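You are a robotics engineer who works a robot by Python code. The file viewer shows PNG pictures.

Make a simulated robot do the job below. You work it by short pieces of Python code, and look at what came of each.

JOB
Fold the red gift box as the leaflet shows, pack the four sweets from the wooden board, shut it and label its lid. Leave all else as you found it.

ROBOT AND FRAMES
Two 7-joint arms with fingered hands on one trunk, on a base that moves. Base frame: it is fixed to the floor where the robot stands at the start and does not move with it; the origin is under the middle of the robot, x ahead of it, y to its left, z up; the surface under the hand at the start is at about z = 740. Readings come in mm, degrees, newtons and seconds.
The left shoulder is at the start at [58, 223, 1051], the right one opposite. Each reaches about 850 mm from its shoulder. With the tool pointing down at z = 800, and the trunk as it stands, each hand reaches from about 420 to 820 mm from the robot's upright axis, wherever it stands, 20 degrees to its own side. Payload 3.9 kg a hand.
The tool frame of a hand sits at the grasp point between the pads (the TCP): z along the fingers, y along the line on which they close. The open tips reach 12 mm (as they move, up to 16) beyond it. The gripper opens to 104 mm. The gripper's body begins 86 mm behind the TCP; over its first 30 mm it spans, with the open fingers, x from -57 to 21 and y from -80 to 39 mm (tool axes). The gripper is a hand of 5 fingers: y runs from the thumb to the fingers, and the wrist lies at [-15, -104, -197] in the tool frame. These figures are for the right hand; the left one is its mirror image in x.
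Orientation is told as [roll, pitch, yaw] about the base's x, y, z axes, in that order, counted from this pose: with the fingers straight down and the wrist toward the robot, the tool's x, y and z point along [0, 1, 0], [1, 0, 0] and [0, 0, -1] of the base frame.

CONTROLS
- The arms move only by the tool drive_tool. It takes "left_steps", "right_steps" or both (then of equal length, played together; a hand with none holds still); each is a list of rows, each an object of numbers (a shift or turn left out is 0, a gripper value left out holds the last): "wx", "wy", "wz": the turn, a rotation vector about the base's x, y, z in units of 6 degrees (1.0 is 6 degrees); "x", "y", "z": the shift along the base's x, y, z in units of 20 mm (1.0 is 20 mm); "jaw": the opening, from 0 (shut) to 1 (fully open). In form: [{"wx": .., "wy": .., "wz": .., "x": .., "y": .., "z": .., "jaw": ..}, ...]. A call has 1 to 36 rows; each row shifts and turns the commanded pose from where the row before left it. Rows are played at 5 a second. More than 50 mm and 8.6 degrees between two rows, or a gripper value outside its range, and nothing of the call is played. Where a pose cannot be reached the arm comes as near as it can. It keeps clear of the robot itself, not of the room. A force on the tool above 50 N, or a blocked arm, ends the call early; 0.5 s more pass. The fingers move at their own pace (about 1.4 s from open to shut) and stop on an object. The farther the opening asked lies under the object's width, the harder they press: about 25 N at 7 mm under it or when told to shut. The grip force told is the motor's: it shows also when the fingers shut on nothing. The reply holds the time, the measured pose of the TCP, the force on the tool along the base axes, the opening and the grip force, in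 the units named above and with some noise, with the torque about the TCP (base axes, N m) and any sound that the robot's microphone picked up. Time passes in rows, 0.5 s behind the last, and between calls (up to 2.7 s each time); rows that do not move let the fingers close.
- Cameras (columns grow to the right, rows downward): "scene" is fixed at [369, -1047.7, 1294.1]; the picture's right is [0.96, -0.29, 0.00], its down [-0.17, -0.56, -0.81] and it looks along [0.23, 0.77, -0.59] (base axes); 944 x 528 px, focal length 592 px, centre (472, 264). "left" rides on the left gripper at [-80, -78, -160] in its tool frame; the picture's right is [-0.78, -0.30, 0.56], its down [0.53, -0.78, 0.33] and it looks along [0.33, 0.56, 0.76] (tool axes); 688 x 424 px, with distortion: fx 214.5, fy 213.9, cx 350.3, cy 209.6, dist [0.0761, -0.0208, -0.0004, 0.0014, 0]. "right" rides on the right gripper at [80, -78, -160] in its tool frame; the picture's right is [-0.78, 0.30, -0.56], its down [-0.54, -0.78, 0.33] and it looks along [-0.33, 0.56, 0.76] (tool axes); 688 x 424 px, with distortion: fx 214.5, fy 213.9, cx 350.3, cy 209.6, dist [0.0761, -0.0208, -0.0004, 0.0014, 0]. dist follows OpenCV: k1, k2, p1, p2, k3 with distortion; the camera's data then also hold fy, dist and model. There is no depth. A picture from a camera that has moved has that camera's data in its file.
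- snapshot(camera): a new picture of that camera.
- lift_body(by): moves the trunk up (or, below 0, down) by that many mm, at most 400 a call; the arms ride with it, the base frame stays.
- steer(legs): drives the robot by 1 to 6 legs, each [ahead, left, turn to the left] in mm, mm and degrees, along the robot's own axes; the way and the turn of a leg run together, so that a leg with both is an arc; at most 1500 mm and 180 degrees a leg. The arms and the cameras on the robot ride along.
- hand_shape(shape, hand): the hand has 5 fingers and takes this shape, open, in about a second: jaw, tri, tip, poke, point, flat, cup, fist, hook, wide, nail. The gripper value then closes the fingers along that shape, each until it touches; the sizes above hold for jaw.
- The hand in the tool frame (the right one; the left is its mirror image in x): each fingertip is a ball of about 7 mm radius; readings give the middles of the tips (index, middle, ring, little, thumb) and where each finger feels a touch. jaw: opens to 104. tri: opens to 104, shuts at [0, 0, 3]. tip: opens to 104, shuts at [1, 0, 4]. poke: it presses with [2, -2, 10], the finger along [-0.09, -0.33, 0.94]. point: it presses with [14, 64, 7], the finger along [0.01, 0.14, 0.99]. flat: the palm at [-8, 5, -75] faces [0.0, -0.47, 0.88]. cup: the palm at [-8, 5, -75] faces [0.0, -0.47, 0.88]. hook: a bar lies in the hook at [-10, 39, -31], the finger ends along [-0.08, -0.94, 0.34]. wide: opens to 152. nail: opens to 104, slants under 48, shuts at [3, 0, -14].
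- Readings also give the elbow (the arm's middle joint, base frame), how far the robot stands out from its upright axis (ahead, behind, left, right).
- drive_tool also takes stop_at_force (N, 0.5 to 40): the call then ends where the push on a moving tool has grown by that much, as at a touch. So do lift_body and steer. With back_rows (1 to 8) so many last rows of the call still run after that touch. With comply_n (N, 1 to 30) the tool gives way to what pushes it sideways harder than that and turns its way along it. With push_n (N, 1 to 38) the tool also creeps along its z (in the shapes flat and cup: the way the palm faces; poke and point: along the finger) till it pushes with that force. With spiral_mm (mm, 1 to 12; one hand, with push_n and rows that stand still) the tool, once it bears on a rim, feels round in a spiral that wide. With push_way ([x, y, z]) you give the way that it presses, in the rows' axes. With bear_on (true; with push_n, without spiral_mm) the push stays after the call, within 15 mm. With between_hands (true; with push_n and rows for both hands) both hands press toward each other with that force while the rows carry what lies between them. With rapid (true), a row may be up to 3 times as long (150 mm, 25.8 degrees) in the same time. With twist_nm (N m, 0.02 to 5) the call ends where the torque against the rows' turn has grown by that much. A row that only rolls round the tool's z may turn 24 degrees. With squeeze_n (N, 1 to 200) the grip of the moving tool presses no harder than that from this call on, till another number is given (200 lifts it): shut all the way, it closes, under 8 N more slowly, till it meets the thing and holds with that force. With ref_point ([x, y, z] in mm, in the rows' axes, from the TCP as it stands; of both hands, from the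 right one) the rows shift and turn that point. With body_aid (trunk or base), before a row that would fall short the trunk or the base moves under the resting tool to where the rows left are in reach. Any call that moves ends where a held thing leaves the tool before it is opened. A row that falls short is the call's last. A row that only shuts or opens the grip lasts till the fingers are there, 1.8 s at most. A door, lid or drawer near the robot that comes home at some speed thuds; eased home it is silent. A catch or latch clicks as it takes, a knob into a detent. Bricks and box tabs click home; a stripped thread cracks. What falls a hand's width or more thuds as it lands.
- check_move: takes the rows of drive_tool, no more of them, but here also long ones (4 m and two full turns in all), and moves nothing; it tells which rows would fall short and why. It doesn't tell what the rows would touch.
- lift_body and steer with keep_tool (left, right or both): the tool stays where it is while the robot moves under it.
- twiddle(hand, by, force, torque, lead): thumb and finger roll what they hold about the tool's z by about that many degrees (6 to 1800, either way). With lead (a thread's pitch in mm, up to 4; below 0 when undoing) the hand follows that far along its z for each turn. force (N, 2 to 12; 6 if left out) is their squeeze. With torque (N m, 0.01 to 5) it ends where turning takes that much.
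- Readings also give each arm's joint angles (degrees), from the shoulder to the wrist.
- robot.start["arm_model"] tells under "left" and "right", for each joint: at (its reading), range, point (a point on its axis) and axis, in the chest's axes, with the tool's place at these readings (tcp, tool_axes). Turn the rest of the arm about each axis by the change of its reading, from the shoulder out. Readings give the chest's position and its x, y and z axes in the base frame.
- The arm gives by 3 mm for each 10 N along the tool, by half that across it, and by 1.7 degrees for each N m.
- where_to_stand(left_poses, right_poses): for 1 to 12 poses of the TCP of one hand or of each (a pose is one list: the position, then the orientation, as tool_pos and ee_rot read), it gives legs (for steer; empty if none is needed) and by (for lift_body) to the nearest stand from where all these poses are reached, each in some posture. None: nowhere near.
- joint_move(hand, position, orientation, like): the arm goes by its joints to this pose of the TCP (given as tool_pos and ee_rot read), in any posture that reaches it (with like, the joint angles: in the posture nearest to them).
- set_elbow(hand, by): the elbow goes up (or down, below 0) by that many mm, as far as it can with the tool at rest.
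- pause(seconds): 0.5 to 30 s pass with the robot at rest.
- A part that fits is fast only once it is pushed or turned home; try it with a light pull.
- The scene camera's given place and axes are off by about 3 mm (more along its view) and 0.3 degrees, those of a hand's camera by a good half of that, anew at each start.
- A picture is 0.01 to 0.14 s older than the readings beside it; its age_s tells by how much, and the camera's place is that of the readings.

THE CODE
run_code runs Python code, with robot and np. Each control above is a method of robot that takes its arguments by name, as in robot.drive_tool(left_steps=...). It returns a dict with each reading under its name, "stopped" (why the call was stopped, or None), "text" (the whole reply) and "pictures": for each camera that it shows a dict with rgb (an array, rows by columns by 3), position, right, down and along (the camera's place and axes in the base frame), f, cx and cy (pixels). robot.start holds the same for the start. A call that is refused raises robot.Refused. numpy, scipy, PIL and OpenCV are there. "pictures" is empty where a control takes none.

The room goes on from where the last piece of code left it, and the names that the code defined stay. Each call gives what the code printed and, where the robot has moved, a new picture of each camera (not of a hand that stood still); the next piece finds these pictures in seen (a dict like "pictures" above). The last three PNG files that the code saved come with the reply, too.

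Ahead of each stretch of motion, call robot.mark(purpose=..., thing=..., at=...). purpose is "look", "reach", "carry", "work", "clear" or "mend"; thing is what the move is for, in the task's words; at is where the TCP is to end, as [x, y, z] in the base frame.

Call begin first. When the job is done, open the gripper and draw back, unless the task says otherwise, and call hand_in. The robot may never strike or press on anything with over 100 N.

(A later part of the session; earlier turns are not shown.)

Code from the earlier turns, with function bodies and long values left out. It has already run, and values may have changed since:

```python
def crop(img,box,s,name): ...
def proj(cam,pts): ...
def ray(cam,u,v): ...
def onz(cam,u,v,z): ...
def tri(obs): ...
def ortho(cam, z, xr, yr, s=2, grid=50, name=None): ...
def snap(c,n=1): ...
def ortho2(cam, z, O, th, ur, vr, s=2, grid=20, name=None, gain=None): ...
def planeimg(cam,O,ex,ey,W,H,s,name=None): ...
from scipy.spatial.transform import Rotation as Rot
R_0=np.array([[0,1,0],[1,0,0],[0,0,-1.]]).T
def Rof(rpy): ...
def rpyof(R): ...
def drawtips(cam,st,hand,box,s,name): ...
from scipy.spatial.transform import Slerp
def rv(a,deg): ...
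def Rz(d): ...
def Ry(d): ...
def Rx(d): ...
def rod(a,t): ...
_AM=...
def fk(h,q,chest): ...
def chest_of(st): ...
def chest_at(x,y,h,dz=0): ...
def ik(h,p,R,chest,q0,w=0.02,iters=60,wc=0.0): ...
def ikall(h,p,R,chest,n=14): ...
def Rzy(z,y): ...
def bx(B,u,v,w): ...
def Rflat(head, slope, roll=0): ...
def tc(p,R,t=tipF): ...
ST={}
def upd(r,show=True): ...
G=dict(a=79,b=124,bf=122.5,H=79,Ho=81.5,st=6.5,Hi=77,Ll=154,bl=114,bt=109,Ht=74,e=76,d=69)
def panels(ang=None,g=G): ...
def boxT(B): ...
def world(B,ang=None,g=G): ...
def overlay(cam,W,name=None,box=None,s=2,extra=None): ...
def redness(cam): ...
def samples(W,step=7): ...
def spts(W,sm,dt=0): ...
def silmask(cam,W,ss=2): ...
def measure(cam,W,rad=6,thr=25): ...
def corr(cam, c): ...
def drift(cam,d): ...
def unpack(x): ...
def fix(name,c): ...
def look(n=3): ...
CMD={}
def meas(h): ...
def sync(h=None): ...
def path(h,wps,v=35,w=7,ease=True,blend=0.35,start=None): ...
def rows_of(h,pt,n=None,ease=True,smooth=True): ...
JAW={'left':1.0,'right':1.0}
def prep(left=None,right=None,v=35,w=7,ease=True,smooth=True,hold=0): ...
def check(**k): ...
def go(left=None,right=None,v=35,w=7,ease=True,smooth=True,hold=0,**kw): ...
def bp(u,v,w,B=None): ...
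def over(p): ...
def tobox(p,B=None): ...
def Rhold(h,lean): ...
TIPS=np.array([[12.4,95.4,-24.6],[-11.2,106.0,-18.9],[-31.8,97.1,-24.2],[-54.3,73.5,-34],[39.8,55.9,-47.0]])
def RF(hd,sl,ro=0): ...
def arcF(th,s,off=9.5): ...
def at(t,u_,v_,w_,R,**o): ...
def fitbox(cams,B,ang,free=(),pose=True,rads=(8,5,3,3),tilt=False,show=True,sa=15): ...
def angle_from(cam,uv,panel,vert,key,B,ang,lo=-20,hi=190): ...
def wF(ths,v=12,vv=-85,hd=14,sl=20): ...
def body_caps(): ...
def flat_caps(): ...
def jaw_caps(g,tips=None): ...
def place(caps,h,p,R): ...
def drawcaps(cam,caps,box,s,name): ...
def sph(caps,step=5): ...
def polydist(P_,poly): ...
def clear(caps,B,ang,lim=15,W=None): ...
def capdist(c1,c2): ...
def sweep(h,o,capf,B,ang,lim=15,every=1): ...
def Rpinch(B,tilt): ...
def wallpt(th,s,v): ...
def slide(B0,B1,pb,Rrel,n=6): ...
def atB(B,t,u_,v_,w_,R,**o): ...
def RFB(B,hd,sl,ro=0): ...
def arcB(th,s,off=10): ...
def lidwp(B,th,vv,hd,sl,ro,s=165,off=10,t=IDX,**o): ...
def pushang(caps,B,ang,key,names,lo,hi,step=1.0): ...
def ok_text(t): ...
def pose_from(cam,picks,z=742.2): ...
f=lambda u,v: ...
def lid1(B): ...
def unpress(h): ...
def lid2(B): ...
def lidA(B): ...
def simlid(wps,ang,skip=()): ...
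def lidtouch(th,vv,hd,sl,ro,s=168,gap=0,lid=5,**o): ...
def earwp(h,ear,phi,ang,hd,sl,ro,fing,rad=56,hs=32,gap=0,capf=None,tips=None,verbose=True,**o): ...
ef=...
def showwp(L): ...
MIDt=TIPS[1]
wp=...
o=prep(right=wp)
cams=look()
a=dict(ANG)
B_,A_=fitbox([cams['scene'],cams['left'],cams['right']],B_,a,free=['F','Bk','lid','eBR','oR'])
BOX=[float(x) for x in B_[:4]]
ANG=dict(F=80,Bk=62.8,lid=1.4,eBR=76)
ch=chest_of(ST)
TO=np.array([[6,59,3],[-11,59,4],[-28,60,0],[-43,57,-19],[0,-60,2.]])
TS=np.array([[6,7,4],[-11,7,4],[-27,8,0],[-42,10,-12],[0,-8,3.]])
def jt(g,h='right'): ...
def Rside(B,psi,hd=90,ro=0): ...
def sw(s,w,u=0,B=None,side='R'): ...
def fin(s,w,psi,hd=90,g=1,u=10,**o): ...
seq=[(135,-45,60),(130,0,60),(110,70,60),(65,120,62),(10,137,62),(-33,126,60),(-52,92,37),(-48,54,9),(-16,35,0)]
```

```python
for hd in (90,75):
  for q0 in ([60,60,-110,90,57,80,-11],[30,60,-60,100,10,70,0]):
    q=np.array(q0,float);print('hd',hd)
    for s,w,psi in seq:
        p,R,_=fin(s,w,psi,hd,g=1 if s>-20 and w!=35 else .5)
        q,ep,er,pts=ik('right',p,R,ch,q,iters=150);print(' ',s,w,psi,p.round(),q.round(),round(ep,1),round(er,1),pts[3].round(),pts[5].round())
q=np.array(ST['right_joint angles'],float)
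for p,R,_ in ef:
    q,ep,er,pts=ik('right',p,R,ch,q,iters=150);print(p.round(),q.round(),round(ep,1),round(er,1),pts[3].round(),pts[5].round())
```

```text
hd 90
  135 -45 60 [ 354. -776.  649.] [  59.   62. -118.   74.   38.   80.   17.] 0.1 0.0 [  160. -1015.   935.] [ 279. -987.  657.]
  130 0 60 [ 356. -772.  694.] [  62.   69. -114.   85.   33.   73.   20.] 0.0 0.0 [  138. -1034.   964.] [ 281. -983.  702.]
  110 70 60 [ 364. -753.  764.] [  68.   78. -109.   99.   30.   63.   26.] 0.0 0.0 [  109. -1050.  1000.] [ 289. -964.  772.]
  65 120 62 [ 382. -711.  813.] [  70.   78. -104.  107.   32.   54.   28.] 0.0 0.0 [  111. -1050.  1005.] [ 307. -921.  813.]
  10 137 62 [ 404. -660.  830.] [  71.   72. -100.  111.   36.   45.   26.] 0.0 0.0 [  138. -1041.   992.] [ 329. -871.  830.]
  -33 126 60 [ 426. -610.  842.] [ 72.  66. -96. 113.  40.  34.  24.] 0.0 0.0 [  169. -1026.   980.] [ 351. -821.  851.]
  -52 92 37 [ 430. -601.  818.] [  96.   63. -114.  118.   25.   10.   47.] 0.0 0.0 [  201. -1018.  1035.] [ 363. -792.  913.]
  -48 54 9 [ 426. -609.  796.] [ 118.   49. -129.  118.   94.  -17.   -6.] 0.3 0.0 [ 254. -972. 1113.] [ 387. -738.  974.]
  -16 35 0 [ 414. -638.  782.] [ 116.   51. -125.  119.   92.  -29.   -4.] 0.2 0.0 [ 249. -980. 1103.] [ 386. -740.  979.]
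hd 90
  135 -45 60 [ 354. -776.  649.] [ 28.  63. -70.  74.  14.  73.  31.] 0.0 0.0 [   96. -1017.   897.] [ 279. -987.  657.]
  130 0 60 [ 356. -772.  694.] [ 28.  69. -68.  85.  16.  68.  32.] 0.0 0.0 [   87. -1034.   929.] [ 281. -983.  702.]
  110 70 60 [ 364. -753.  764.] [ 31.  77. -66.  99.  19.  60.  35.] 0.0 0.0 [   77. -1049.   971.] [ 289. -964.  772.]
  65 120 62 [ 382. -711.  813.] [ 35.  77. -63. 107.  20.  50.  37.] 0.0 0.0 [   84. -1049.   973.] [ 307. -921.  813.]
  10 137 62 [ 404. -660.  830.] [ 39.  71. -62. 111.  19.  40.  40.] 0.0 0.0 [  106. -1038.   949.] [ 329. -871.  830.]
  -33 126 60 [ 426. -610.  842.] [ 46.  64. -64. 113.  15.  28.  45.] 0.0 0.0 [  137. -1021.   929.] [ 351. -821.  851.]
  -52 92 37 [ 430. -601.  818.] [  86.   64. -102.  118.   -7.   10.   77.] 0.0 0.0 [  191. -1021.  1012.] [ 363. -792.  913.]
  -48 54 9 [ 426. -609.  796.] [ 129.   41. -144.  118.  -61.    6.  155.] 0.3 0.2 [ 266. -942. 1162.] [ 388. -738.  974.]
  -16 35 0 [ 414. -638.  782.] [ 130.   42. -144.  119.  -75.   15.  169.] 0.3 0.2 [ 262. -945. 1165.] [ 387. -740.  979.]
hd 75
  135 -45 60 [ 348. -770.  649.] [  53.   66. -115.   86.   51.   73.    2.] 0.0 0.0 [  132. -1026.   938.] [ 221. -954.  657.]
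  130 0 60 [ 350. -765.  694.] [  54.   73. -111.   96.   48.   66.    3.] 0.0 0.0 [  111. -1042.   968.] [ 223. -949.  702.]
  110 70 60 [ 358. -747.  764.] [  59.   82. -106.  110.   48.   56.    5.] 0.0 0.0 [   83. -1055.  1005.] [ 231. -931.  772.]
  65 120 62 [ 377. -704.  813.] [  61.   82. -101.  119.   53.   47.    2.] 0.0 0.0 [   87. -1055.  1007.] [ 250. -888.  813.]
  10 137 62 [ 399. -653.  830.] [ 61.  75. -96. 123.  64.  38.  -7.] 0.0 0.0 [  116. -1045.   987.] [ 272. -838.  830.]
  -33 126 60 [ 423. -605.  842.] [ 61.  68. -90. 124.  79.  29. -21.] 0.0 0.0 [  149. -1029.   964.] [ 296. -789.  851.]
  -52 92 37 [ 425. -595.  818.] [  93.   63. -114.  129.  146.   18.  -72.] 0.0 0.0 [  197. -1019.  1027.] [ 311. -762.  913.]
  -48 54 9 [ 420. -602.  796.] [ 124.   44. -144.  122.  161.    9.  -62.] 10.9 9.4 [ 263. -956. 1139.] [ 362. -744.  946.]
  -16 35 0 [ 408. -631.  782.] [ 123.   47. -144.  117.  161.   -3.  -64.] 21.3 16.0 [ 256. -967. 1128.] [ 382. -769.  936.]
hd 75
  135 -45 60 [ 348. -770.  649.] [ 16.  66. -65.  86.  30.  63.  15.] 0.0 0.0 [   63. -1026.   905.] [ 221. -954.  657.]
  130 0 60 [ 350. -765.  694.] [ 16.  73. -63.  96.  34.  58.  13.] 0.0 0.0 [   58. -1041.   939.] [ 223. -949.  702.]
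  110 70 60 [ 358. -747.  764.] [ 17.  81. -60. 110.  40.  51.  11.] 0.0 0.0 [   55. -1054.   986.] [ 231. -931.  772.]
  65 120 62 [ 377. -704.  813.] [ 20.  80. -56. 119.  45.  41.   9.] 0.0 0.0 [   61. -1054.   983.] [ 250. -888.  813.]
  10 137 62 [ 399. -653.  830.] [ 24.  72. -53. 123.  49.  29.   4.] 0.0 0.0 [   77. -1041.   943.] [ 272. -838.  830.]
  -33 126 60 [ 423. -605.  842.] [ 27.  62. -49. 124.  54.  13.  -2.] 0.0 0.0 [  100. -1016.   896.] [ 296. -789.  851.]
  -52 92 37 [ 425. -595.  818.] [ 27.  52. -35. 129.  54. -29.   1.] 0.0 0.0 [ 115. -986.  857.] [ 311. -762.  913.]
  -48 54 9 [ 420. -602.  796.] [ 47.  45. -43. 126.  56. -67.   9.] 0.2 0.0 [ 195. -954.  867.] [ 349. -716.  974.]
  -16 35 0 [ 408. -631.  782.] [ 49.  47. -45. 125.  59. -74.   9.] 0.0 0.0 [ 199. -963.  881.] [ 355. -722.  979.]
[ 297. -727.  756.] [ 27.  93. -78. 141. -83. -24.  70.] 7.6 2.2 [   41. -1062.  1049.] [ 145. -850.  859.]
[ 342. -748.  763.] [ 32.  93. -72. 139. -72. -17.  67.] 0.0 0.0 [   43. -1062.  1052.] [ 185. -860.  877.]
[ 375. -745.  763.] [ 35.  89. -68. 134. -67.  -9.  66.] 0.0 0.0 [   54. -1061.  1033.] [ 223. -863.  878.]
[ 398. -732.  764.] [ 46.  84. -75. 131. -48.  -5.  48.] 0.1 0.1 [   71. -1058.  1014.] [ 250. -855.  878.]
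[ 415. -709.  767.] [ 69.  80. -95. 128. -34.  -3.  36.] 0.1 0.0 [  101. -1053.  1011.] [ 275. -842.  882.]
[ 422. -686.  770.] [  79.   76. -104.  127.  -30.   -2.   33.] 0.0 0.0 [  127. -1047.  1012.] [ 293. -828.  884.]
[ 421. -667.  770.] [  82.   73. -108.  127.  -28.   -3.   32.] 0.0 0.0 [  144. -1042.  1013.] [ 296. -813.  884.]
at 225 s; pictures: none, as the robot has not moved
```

```python
unpress('left');p0,R0=CMD['left']
Rp=Rpinch(BOX,3)
Rm=Slerp([0,1],Rot.from_matrix([R0,Rp]))
wl=[(meas('left')[0]+np.array([-2,0,14]),R0,dict(v=14,jaw=1)),(bp(-48,236,48),Rm(.45).as_matrix(),dict(v=26,jaw=1)),(bp(-86,185,58),Rm(.85).as_matrix(),dict(v=30,jaw=.9)),(bp(-87,100,57),Rp,dict(v=38,jaw=.6)),(bp(-87.5,18,55),Rp,dict(v=32,jaw=.3))]
o=check(left=wl)
sweep('left',o,lambda g:jaw_caps(g),BOX,ANG,lim=16)
```

```text
12 rows: every row is in reach
left fingertips at the last pose, as now bent (base frame): [[445.0, -487.0, 798.0], [453.0, -472.0, 797.0], [461.0, -458.0, 801.0], [463.0, -441.0, 820.0], [341.0, -437.0, 795.0]]
0 [-2, 251, -1] {'oL': (8, 'I'), 'sL': (2, 'I'), 'iL': (-9, 'T'), 'table': (-9, 'T')}
1 [-3, 251, 7] {'oL': (9, 'I'), 'sL': (3, 'I'), 'iL': (-6, 'T'), 'table': (-3, 'T')}
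2 [-7, 249, 19] {'oL': (15, 'I'), 'sL': (12, 'I'), 'iL': (6, 'T'), 'table': (9, 'T')}
3 [-21, 245, 32] {}
4 [-40, 236, 43] {}
5 [-59, 220, 50] {}
6 [-75, 196, 55] {}
7 [-84, 167, 57] {}
8 [-87, 132, 57] {}
9 [-87, 97, 57] {}
10 [-87, 65, 56] {}
11 [-87, 37, 55] {'F': (16, 'T')}
12 [-88, 18, 55] {'F': (13, 'T')}
at 227 s; pictures: scene
```

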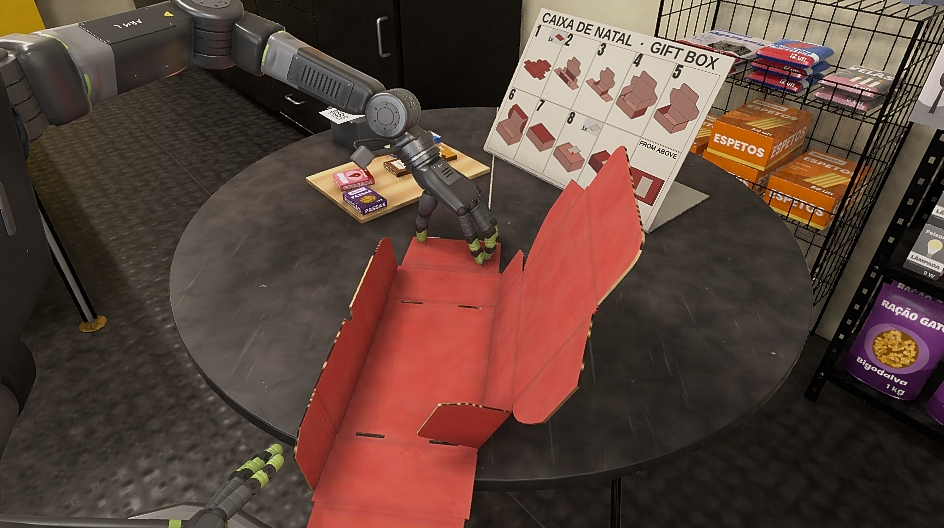

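```python
robot.mark(purpose='reach',thing='front wall of the red gift box',at=[float(x) for x in wl[-1][0]])
r=go(left=wl)
cams=look()
B_,A_=fitbox([cams['scene'],cams['left'],cams['right']],BOX,ANG,free=['F','Bk','lid'])
overlay(cams['left'],world(B_,A_),'l.png',box=(0,0,688,424),s=2)
print(ST['left_fingertips'] if 'left_fingertips' in ST else [k for k in ST if k.startswith('left')])
```

```text
t 230.0 stopped: None
  left [397.0, -458.3, 799.6] [-0.4, -2.6, -23.5] F [-0.1, -0.3, 0.0] M [0.0, -0.01, -0.03] gap 31.4 0.1 q [107, 37, -111, 134, 42, -67, 88]
  right [293.3, -734.5, 754.3] [-54.5, -6.8, 87.7] F [-0.7, 0.8, 0.4] M [0.0, 0.0, 0.02] gap 96.2 0.1 q [74, 96, -124, 144, -77, -21, 62]
  > left joints allow a turn about the tool's z of: [40.0, -90.0]
   left rows 12 off [0.2 0.3 1.6] 0.6
fit [ 468.9 -509.5  -23.3  742.2    0.     0. ] {'F': 80.9, 'Bk': 61.7, 'lid': 2.4} n [238, 148, 124] res 0.48
l.png box (0, 0, 688, 424) scale 2
[[-5.5, 21.2, 3.9], [11.5, 23.2, 3.5], [27.3, 22.9, 0.3], [41.9, 25.1, -11.9], [-0.7, -21.9, 3.6]]
at 230 s; pictures: scene, left, l.png
```

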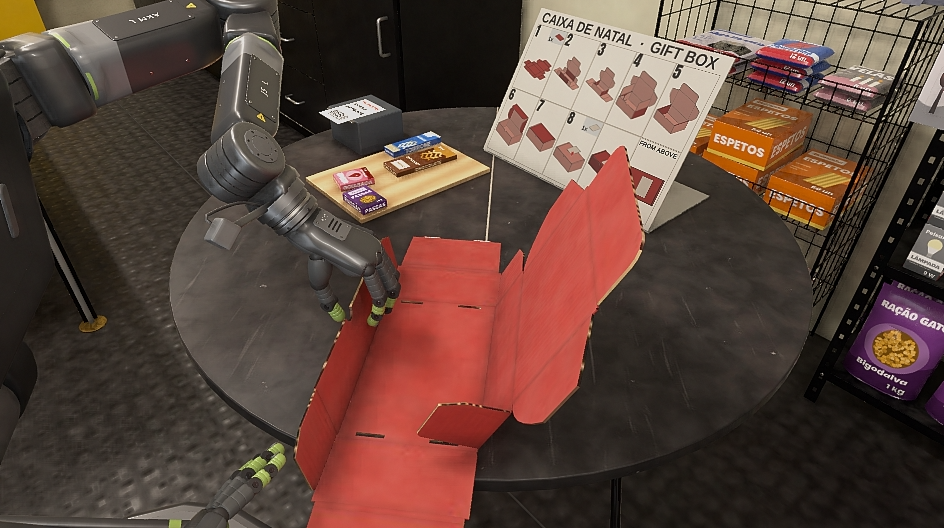

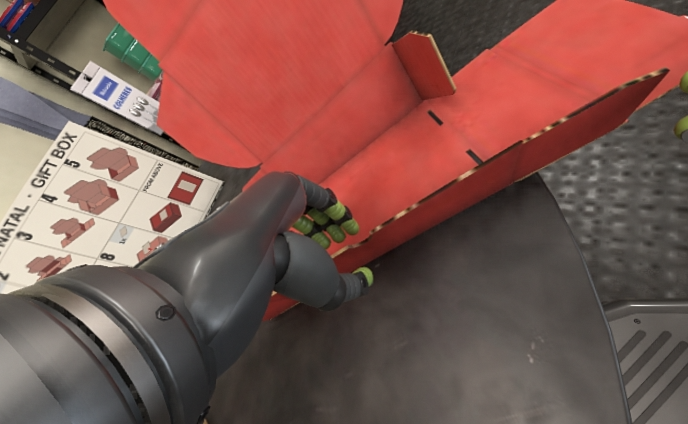

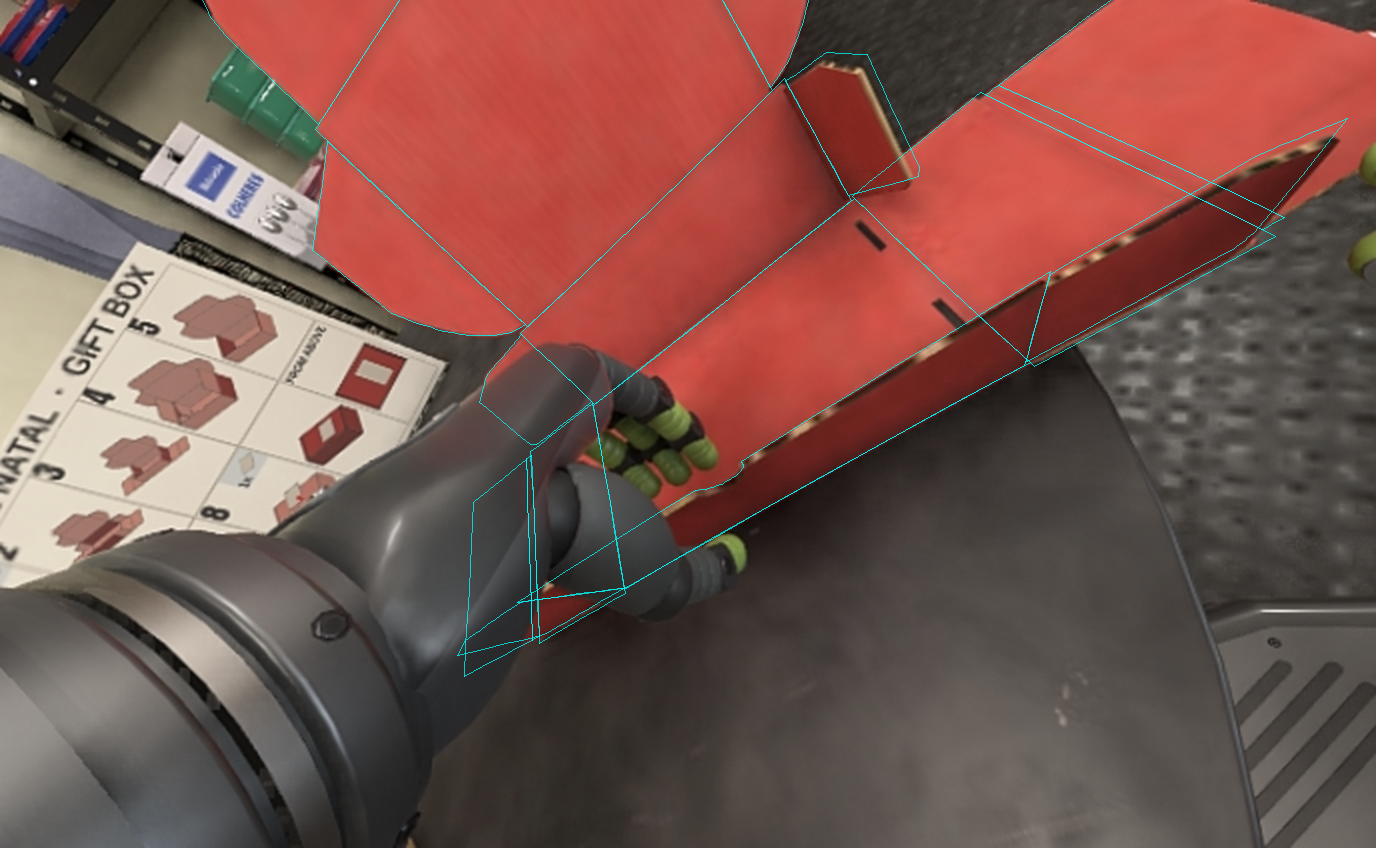

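```python
SCN1=fix('scene',snap('scene',8))
BOX=[float(x) for x in B_[:4]];ANG.update(F=80.9,Bk=62,lid=2)
robot.mark(purpose='work',thing='front wall of the red gift box',at=[float(x) for x in bp(-80.5,18,54)])
r=upd(robot.drive_tool(left_steps=[{'jaw':0}]));JAW['left']=0
d=Rz(BOX[2])@np.array([6.5,0,0])/20
rows=[{'x':0},{'x':0}]+[{'x':float(d[0]/3),'y':float(d[1]/3)}]*3+[{'x':0}]
r=upd(robot.drive_tool(left_steps=rows,push_n=9,push_way=[0,0,-1],bear_on=True));sync('left')
print(tobox(meas('left')[0],BOX),ST['left_fingertips'])
cams=look()
ANG['F']=87
B_,A_=fitbox([cams['scene'],cams['left'],cams['right']],BOX,ANG,free=['F','Bk','lid'])
overlay(cams['left'],world(B_,A_),'l.png',box=(200,0,688,330),s=3);overlay(cams['scene'],world(B_,A_),'s.png')
```

```text
t 231.6 stopped: None
  left [397.3, -458.1, 799.7] [-0.4, -2.6, -23.5] F [0.8, -0.4, 0.7] M [0.03, -0.05, -0.11] gap 0.0 24.9 q [107, 37, -111, 134, 42, -67, 88]
  right [293.3, -734.5, 754.1] [-54.5, -6.8, 87.7] F [-0.7, -0.4, -0.1] M [0.0, -0.01, 0.0] gap 96.2 0.1 q [74, 96, -124, 144, -77, -21, 62]
  > left_mean force: [-0.07, -0.17, 0.1]
  > left_touch: [[-4.0, -0.7, 5.3], [11.4, -0.7, 4.0], [27.4, -0.7, 2.8], [42.7, -2.9, -10.6], [0.3, -3.8, 2.4]]
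  > right_mean force: [0.06, 0.07, 0.11]
  > left joints allow a turn about the tool's z of: [40.0, -90.0]
t 233.0 stopped: None
  left [401.7, -460.3, 800.9] [-0.3, -2.8, -23.8] F [-2.0, 2.8, 8.8] M [0.07, 0.02, -0.16] gap 0.0 25.1 q [107, 37, -110, 133, 42, -66, 87]
  right [293.4, -734.4, 753.8] [-54.5, -6.8, 87.7] F [0.8, 0.2, -0.1] M [0.03, -0.02, -0.03] gap 96.2 0.1 q [74, 96, -124, 144, -77, -21, 62]
  > left_touch: [[-7.0, -0.7, 3.6], [10.4, -2.8, 3.0], [27.0, -2.9, 1.1], [42.8, -4.0, -12.2], [-1.2, -4.2, 2.9]]
  > left joints allow a turn about the tool's z of: [40.0, -100.0]
[-81.14552209  18.60884184  57.9       ] [[-6.5, 2.2, 4.2], [10.6, 3.0, 3.2], [27.7, 1.1, 0.0], [42.1, 0.5, -13.0], [-0.8, -9.4, 3.8]]
fit [ 469.5 -506.4  -21.1  742.2    0.     0. ] {'F': 85.8, 'Bk': 62.1, 'lid': 2.0} n [228, 143, 193] res 0.67
l.png box (200, 0, 688, 330) scale 3
s.png box (272, 114, 668, 528) scale 2.657
at 233 s; pictures: scene, left, l.png, s.png
```

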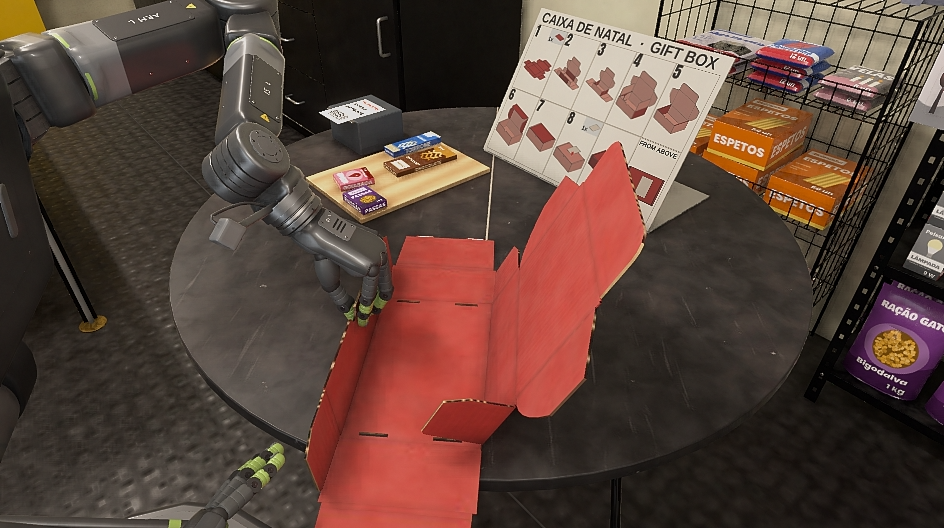

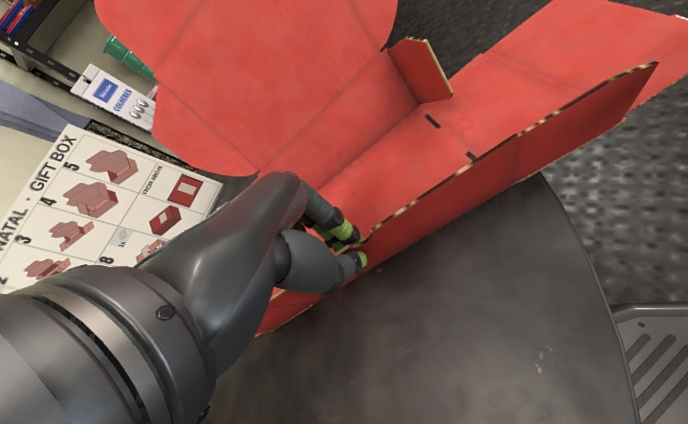

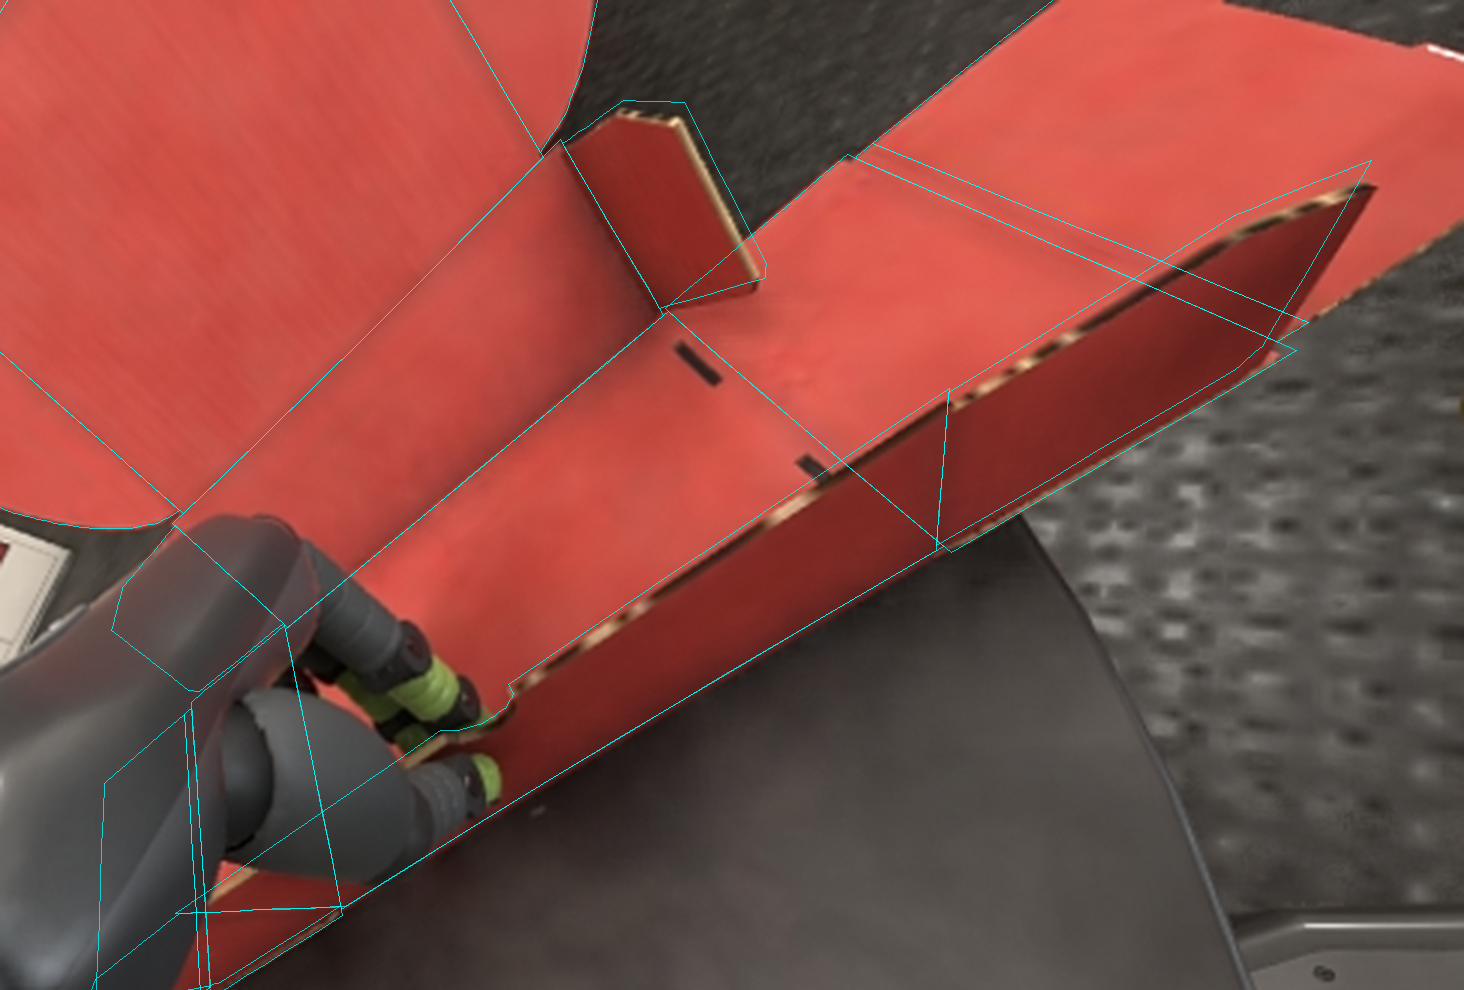

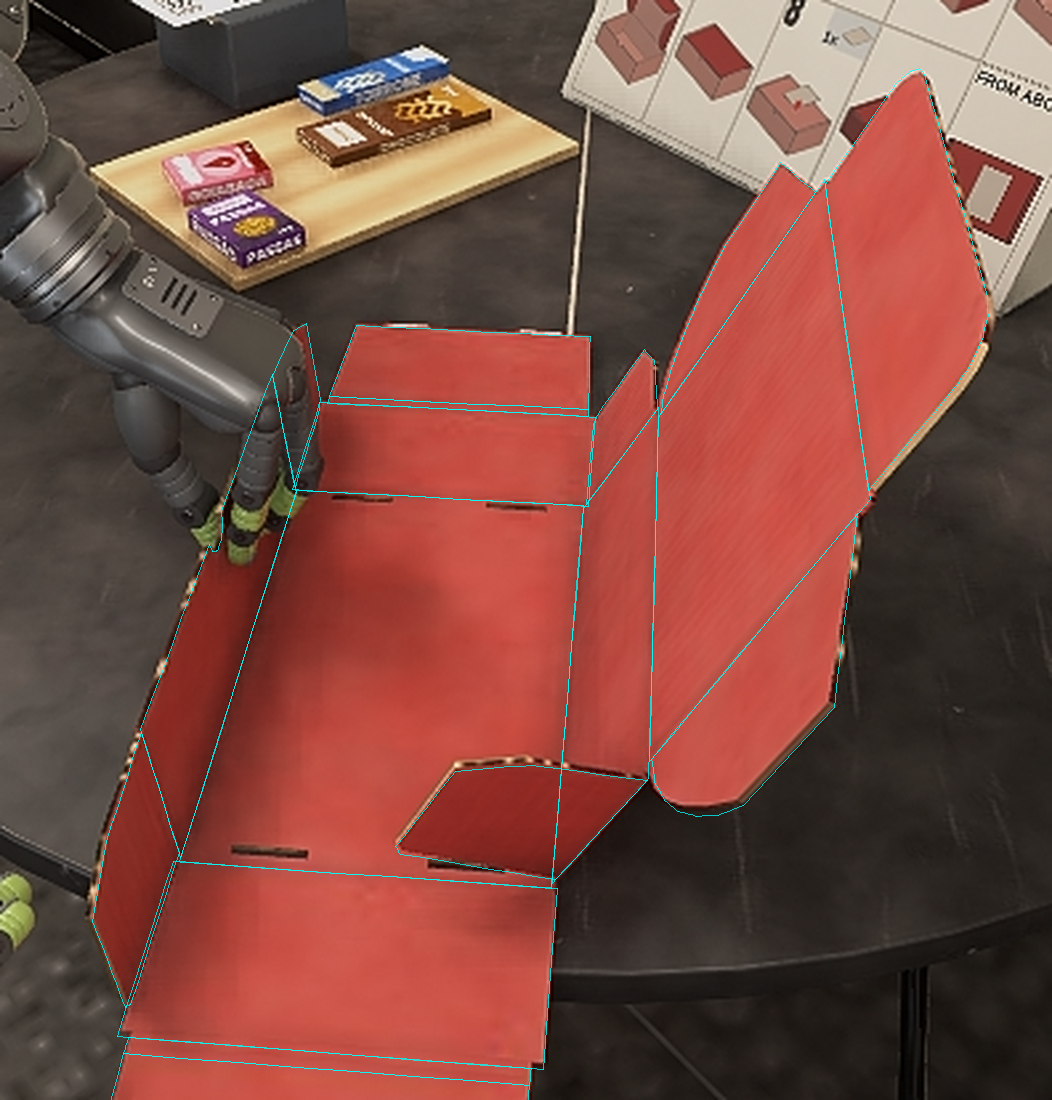

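```python
BOX=[float(x) for x in B_[:4]];ANG.update(F=85,Bk=62,lid=2)
sync('right');print([tobox(CMD['right'][0]+CMD['right'][1]@t,BOX).round().tolist() for t in TIPS])
ef=[earwp('right','eFR',phi,ANG,hd,10,-55,1,rad=rad,hs=hs,v=v) for phi,hd,rad,hs,v in [(0,87,58,49,14),(25,87,56,50,10),(50,89,56,50,11),(75,92,56,50,12),(100,96,56,51,12),(120,100,56,52,12),(140,103,56,52,10)]]
o=check(right=ef)
for p,R,_ in ef: print([tobox(p+R@t,BOX).round().astype(int).tolist() for t in TIPS])
Lc=place(jaw_caps(0),'left',*meas('left'))
print([capdist(Lc,place(flat_caps(),'right',p,R)) for p,R,_ in ef])
```

```text
[[-138.0, -196.0, 26.0], [-124.0, -182.0, 43.0], [-113.0, -190.0, 62.0], [-100.0, -213.0, 83.0], [-158.0, -243.0, 12.0]]
eFR 0 off 22.0 R r,h [ 66. -67.] {}
eFR 25 off 17.0 R r,h [ 68. -68.] {}
eFR 50 off 11.0 R r,h [ 71. -68.] {'iR': (12, 'T')}
eFR 75 off 9.0 M r,h [ 56. -50.] {}
eFR 100 off 9.0 M r,h [ 56. -51.] {}
eFR 120 off 9.0 M r,h [ 56. -52.] {}
eFR 140 off 10.0 M r,h [ 56. -52.] {}
18 rows: every row is in reach
right fingertips at the last pose, as now bent (base frame): [[386.0, -585.0, 782.0], [400.0, -573.0, 798.0], [412.0, -580.0, 818.0], [424.0, -605.0, 837.0], [362.0, -630.0, 767.0]]
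[[-119, -193, 29], [-105, -179, 46], [-94, -187, 65], [-80, -209, 86], [-138, -241, 16]]
[[-89, -193, 33], [-74, -179, 50], [-63, -187, 68], [-50, -209, 90], [-108, -241, 19]]
[[-61, -180, 35], [-47, -165, 52], [-36, -173, 71], [-21, -195, 92], [-78, -228, 22]]
[[-44, -160, 37], [-31, -144, 54], [-19, -151, 72], [-4, -172, 93], [-59, -209, 23]]
[[-38, -136, 38], [-26, -120, 55], [-14, -126, 74], [3, -146, 95], [-50, -186, 24]]
[[-41, -118, 39], [-30, -101, 56], [-18, -106, 74], [1, -125, 95], [-49, -169, 25]]
[[-49, -102, 38], [-39, -84, 55], [-27, -89, 73], [-7, -107, 95], [-55, -153, 24]]
[(177, 'I', 'M'), (174, 'I', 'M'), (160, 'Ip', 'M'), (140, 'Ip', 'M'), (117, 'Ip', 'M'), (98, 'Ip', 'M'), (82, 'Ip', 'M')]
at 233 s; pictures: scene
```

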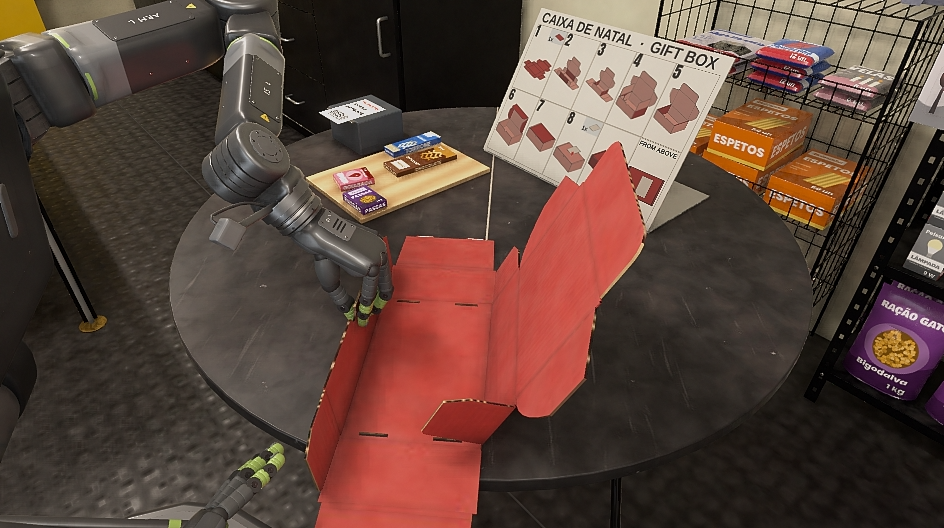

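```python
ef=[earwp('right','eFR',phi,ANG,hd,10,-55,1,rad=rad,hs=hs,v=v,verbose=False) for phi,hd,rad,hs,v in [(0,87,56,42,14),(25,87,54,43,10),(50,89,54,46,11),(75,92,56,49,12),(100,96,56,50,12),(120,100,56,50,12),(141,103,56,50,10)]]
robot.mark(purpose='work',thing='front right ear of the red gift box',at=[float(x) for x in ef[-1][0]])
r=go(right=ef,hold=2)
cams=look()
a=dict(ANG);a['eFR']=135
B_,A_=fitbox([cams['scene'],cams['left'],cams['right']],BOX,a,free=['F','Bk','lid','eFR'])
overlay(cams['left'],world(B_,A_),'l.png',box=(200,0,688,330),s=3);overlay(cams['scene'],world(B_,A_),'s.png')
```

```text
t 238.2 stopped: None
  left [403.5, -461.8, 799.9] [-0.6, -2.9, -23.7] F [-2.1, -2.0, 8.1] M [-0.03, -0.03, -0.05] gap 0.0 24.4 q [106, 37, -110, 133, 41, -66, 87]
  right [435.5, -669.0, 764.7] [-54.5, -6.5, 104.7] F [1.9, -1.6, 0.6] M [0.05, 0.0, -0.09] gap 0.1 0.1 q [98, 69, -124, 123, -109, -6, 116]
  > left_mean force: [-1.61, -0.89, 9.26]
  > left_touch: [[-5.8, -0.6, 4.9], [10.9, -1.0, 4.2], [27.2, -4.1, 0.5], -, [0.1, -3.1, 2.2]]
  > right_mean force: [0.89, -0.93, 0.07]
  > right_touch: [[16.0, 104.1, -23.9], -, -, -, -]
  > right joints allow a turn about the tool's z of: [230.0, -20.0]
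   right rows 20 off [-1.4 -1.6  0.9] 0.2
fit [ 474.7 -505.8  -18.8  742.2    0.     0. ] {'F': 84.4, 'Bk': 62.1, 'lid': 1.7, 'eFR': 149.5} n [220, 134, 195] res 0.58
l.png box (200, 0, 688, 330) scale 3
s.png box (290, 111, 677, 528) scale 2.638
at 238 s; pictures: scene, right, l.png, s.png
```

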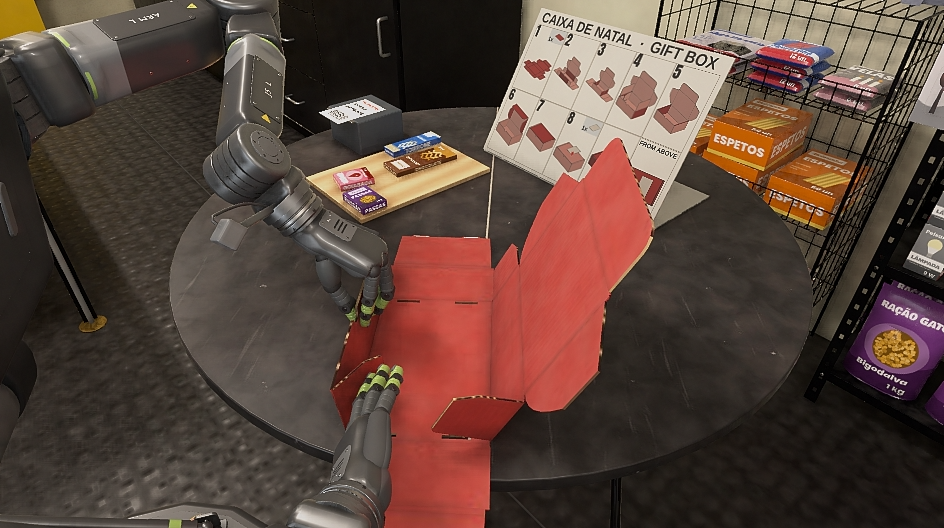

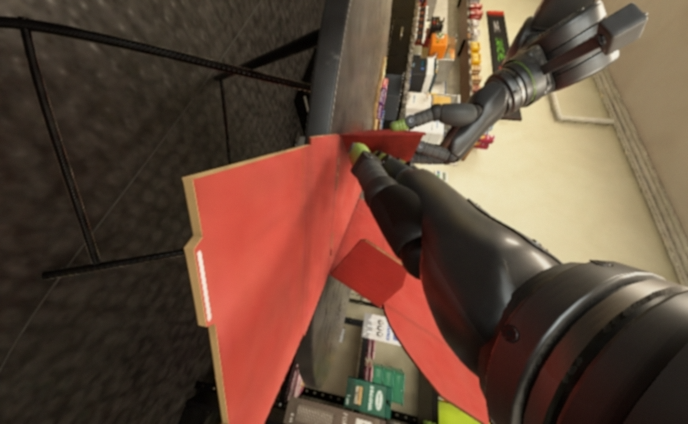

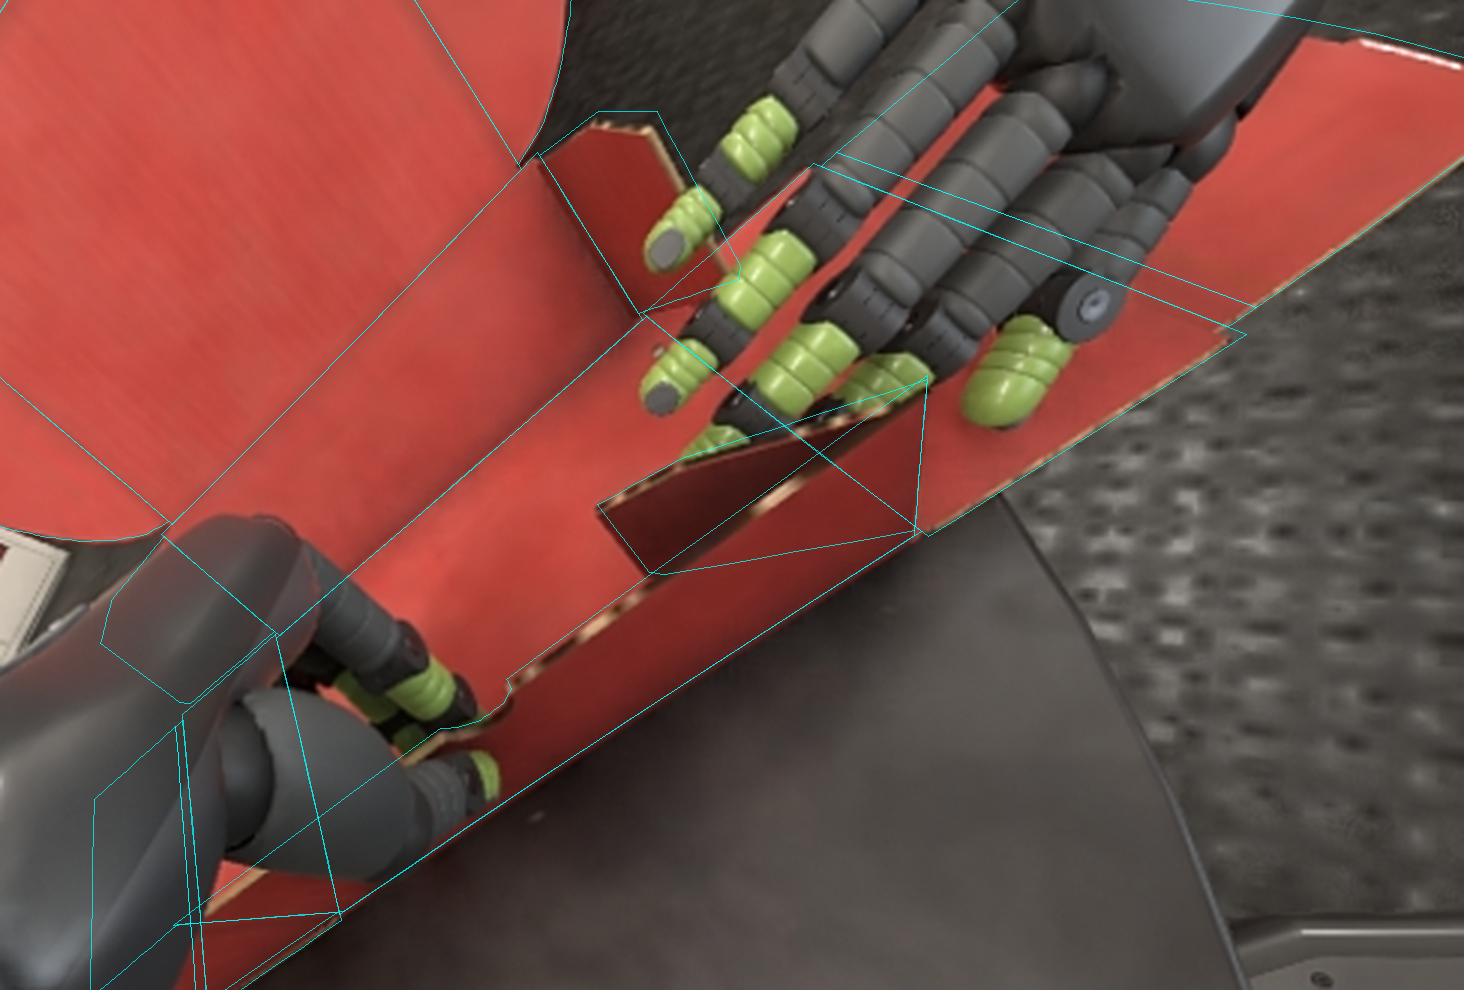

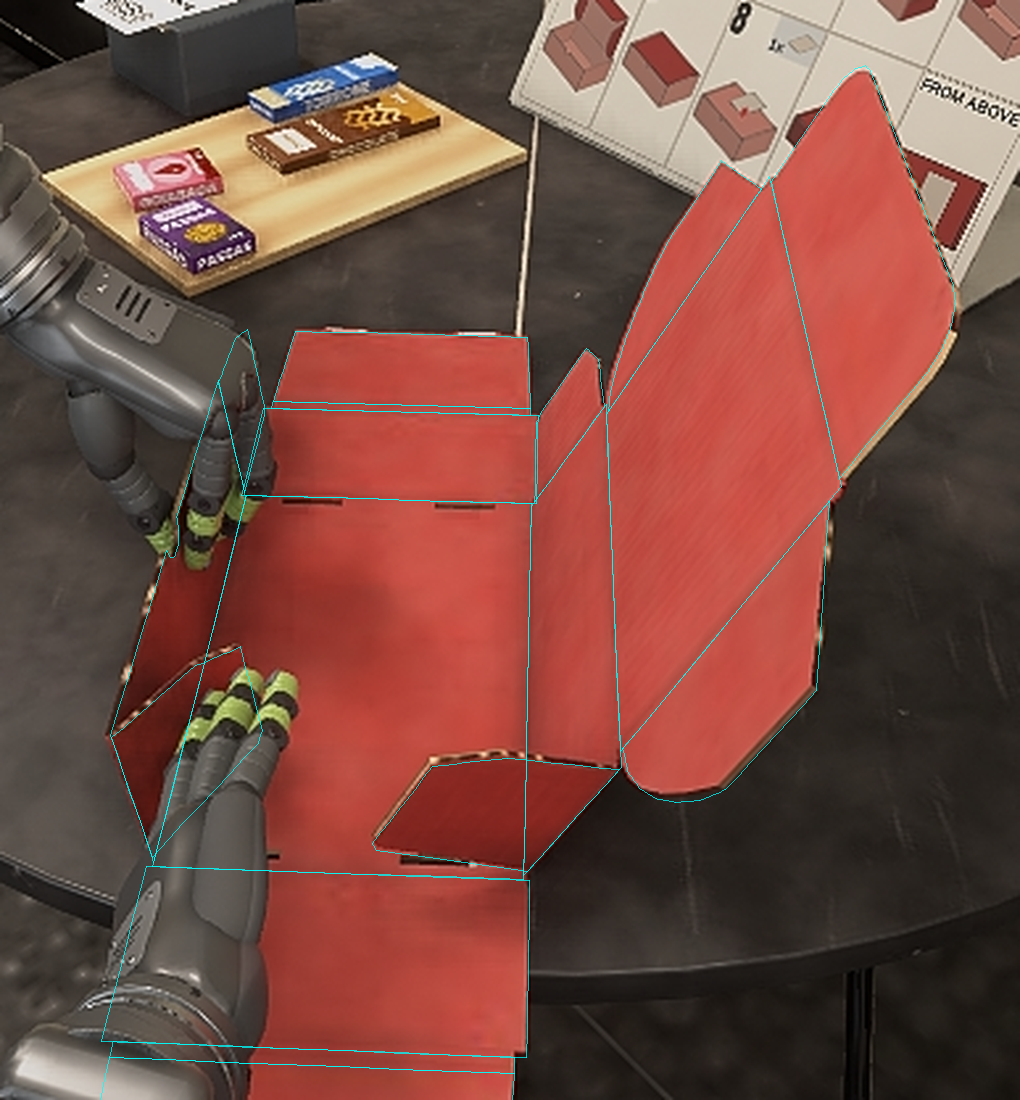

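```python
BOX=[float(x) for x in B_[:4]];ANG.update(F=84.4,Bk=62,lid=2,eFR=88)
sync('right');print([tobox(CMD['right'][0]+CMD['right'][1]@t,BOX).round().tolist() for t in TIPS])
Rs=Rside(BOX,45,88)
pj=fin(200,-5,45,88,u=3)[0]
wp=[atB(BOX,MIDt,-34,-125,54,RFB(BOX,98,10,-53),v=18),atB(BOX,MIDt,-22,-200,60,RFB(BOX,94,8,-38),v=32,w=8),atB(BOX,MIDt,-8,-285,62,RFB(BOX,90,0,-15),v=38,w=8),(fin(215,5,42,88,u=3)[0],Rside(BOX,42,88),dict(v=32,w=8))]
o=check(right=wp)
sweep('right',o,lambda g:flat_caps(),BOX,ANG,lim=25)
print(clear(place(jaw_caps(1),'right',*wp[-1][:2]),BOX,ANG,60))
q=np.array(ST['right_joint angles'],float);ch=chest_of(ST)
for p,R in zip(o['right'][1],o['right'][2].as_matrix()):
    q,ep,er,pts=ik('right',p,R,ch,q);print(q.round(),round(ep,1))
```

```text
[[-59.0, -104.0, 37.0], [-49.0, -86.0, 54.0], [-36.0, -91.0, 72.0], [-18.0, -110.0, 94.0], [-67.0, -154.0, 23.0]]
12 rows: right hand would fall short: row 5, 6, 7, 8, 9 (row 5: joint 3, 7 at its end (1 is at the shoulder); short by 24.0 mm and 5.0 degrees; another posture of the arm reaches the last pose; with body_aid the robot looks for a place from which the rows are in reach)
right fingertips at the last pose, as now bent (base frame): [[350.0, -810.0, 793.0], [376.0, -809.0, 798.0], [393.0, -825.0, 794.0], [404.0, -854.0, 785.0], [309.0, -842.0, 784.0]]
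0 [15, -167, 22] {'F': (13, 'I'), 'eFR': (-9, 'I'), 'oR': (13, 'T'), 'sR': (22, 'Tb'), 'iR': (24, 'Tb'), 'table': (17, 'T')}
1 [18, -177, 21] {'F': (16, 'I'), 'eFR': (-10, 'I'), 'oR': (13, 'T'), 'sR': (21, 'Tb'), 'iR': (22, 'Tb'), 'table': (20, 'T')}
2 [21, -193, 21] {'F': (21, 'I'), 'eFR': (-9, 'M'), 'oR': (14, 'T'), 'sR': (21, 'T'), 'iR': (22, 'Tb')}
3 [23, -212, 20] {'eFR': (-5, 'M'), 'oR': (14, 'T'), 'sR': (15, 'T'), 'iR': (17, 'T')}
4 [22, -240, 18] {'eFR': (21, 'M'), 'oR': (24, 'T'), 'sR': (21, 'T'), 'iR': (20, 'T')}
5 [18, -270, 15] {'iR': (25, 'T')}
6 [14, -298, 11] {}
7 [9, -324, 5] {}
8 [3, -348, -1] {}
9 [-2, -367, -7] {}
10 [-5, -376, -17] {}
11 [-8, -381, -26] {}
12 [-10, -384, -32] {}
{'iR': (43, 'M')}
[  99.   69. -126.  123. -113.   -7.  119.] 0.1
[ 102.   70. -130.  122. -118.   -8.  125.] 0.1
[ 105.   72. -133.  122. -127.   -9.  134.] 0.1
[ 111.   74. -140.  122. -134.  -11.  142.] 0.2
[ 116.   78. -144.  121. -157.  -13.  169.] 1.2
[ 114.   83. -144.  121. -156.  -15.  169.] 10.6
[ 111.   87. -144.  119. -154.  -18.  169.] 19.7
[ 107.   89. -144.  116. -150.  -25.  169.] 28.1
[ -41.  129.  -20.  108. -123.  -58.  168.] 0.1
[ -53.  141.  -28.  103. -111.  -78.  169.] 0.1
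[ -63.  144.  -29.   98. -107.  -91.  169.] 4.8
[ -63.  141.  -28.   99. -109.  -91.  169.] 14.9
[ -63.  138.  -27.   99. -110.  -90.  169.] 20.6
at 238 s; pictures: scene
```

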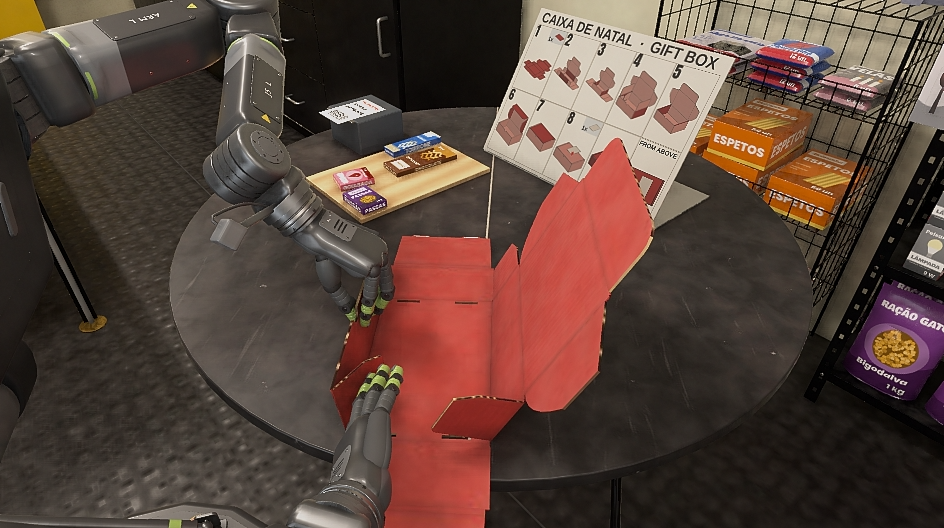

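```python
q0=np.array(ST['right_joint angles'],float);pp,RR,pts,axs=fk('right',q0,ch);print(q0,pts[3].round(),'ax6',Rz(-BOX[2])@axs[5],'fore',Rz(-BOX[2])@axs[4],'hand',Rz(-BOX[2])@axs[6])
def hs_(v): v=Rz(-BOX[2])@v;return np.degrees([np.arctan2(v[1],v[0]),-np.arcsin(v[2])]).round(1)
print(hs_(axs[4]),hs_(axs[6]),hs_(-axs[4]),hs_(-axs[6]))
def trial(wp):
    o=prep(right=wp);r=robot.check_move(right_steps=o['right'][0]);return r['text'].split('\n')[0][:150]
end=(fin(215,5,45,88,u=3)[0],Rside(BOX,45,88),dict(v=32,w=8))
for hd,sl in [(112,10),(118,10),(112,0),(106,0),(100,-5),(106,-8),(112,18),(92,-5)]:
    wp=[atB(BOX,MIDt,-36,-120,56,RFB(BOX,hd,sl,-53),v=18,w=6),atB(BOX,MIDt,-24,-200,62,RFB(BOX,hd-2,sl-6,-38),v=32,w=8),atB(BOX,MIDt,-8,-285,62,RFB(BOX,(hd+88)/2,-8,-15),v=38,w=8),end]
    print(hd,sl,trial(wp))
```

```text
[  97.7   68.9 -124.5  122.9 -109.3   -6.2  115.5] [  171. -1034.  1035.] ax6 [-0.97405258  0.2217799   0.04512115] fore [ 0.17193404  0.85446282 -0.49038219] hand [ 0.18684763  0.9002102  -0.39349876]
[78.6 29.4] [78.3 23.2] [-101.4  -29.4] [-101.7  -23.2]
112 10 right hand would fall short: row 4, 5, 6, 7, 8, 9, 12 (row 4: joint 3, 7 at its end (1 is at the shoulder); short by 24.0 mm and 5.0 degrees; another 
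118 10 right hand would fall short: row 4, 5, 6, 7, 8, 9, 10 (row 4: joint 3, 5, 7 at its end (1 is at the shoulder); short by 3.0 mm and 1.0 degrees; anothe
112 0 right hand would fall short: row 6, 7, 8, 9, 11 (row 6: joint 3, 7 at its end (1 is at the shoulder); short by 25.0 mm and 5.0 degrees; another postur
106 0 right hand would fall short: row 5, 6, 7, 8, 9, 10 (row 5: joint 3, 7 at its end (1 is at the shoulder); short by 4.0 mm and 1.0 degrees; another post
100 -5 right hand would fall short: row 7, 8, 9, 10, 11 (row 7: joint 3, 7 at its end (1 is at the shoulder); short by 34.0 mm and 8.0 degrees; another postu
106 -8 right hand would fall short: row 7, 8, 9, 10, 11 (row 7: joint 3, 7 at its end (1 is at the shoulder); short by 12.0 mm and 3.0 degrees; another postu
112 18 right hand would fall short: row 3, 4, 5, 6, 7, 8, 9, 10, 12 (row 3: joint 3, 5, 7 at its end (1 is at the shoulder); short by 12.0 mm and 3.0 degrees
92 -5 right hand would fall short: row 8, 9, 10, 11, 12 (row 8: joint 3, 7 at its end (1 is at the shoulder); short by 28.0 mm and 7.0 degrees; another post
at 238 s; pictures: scene
```

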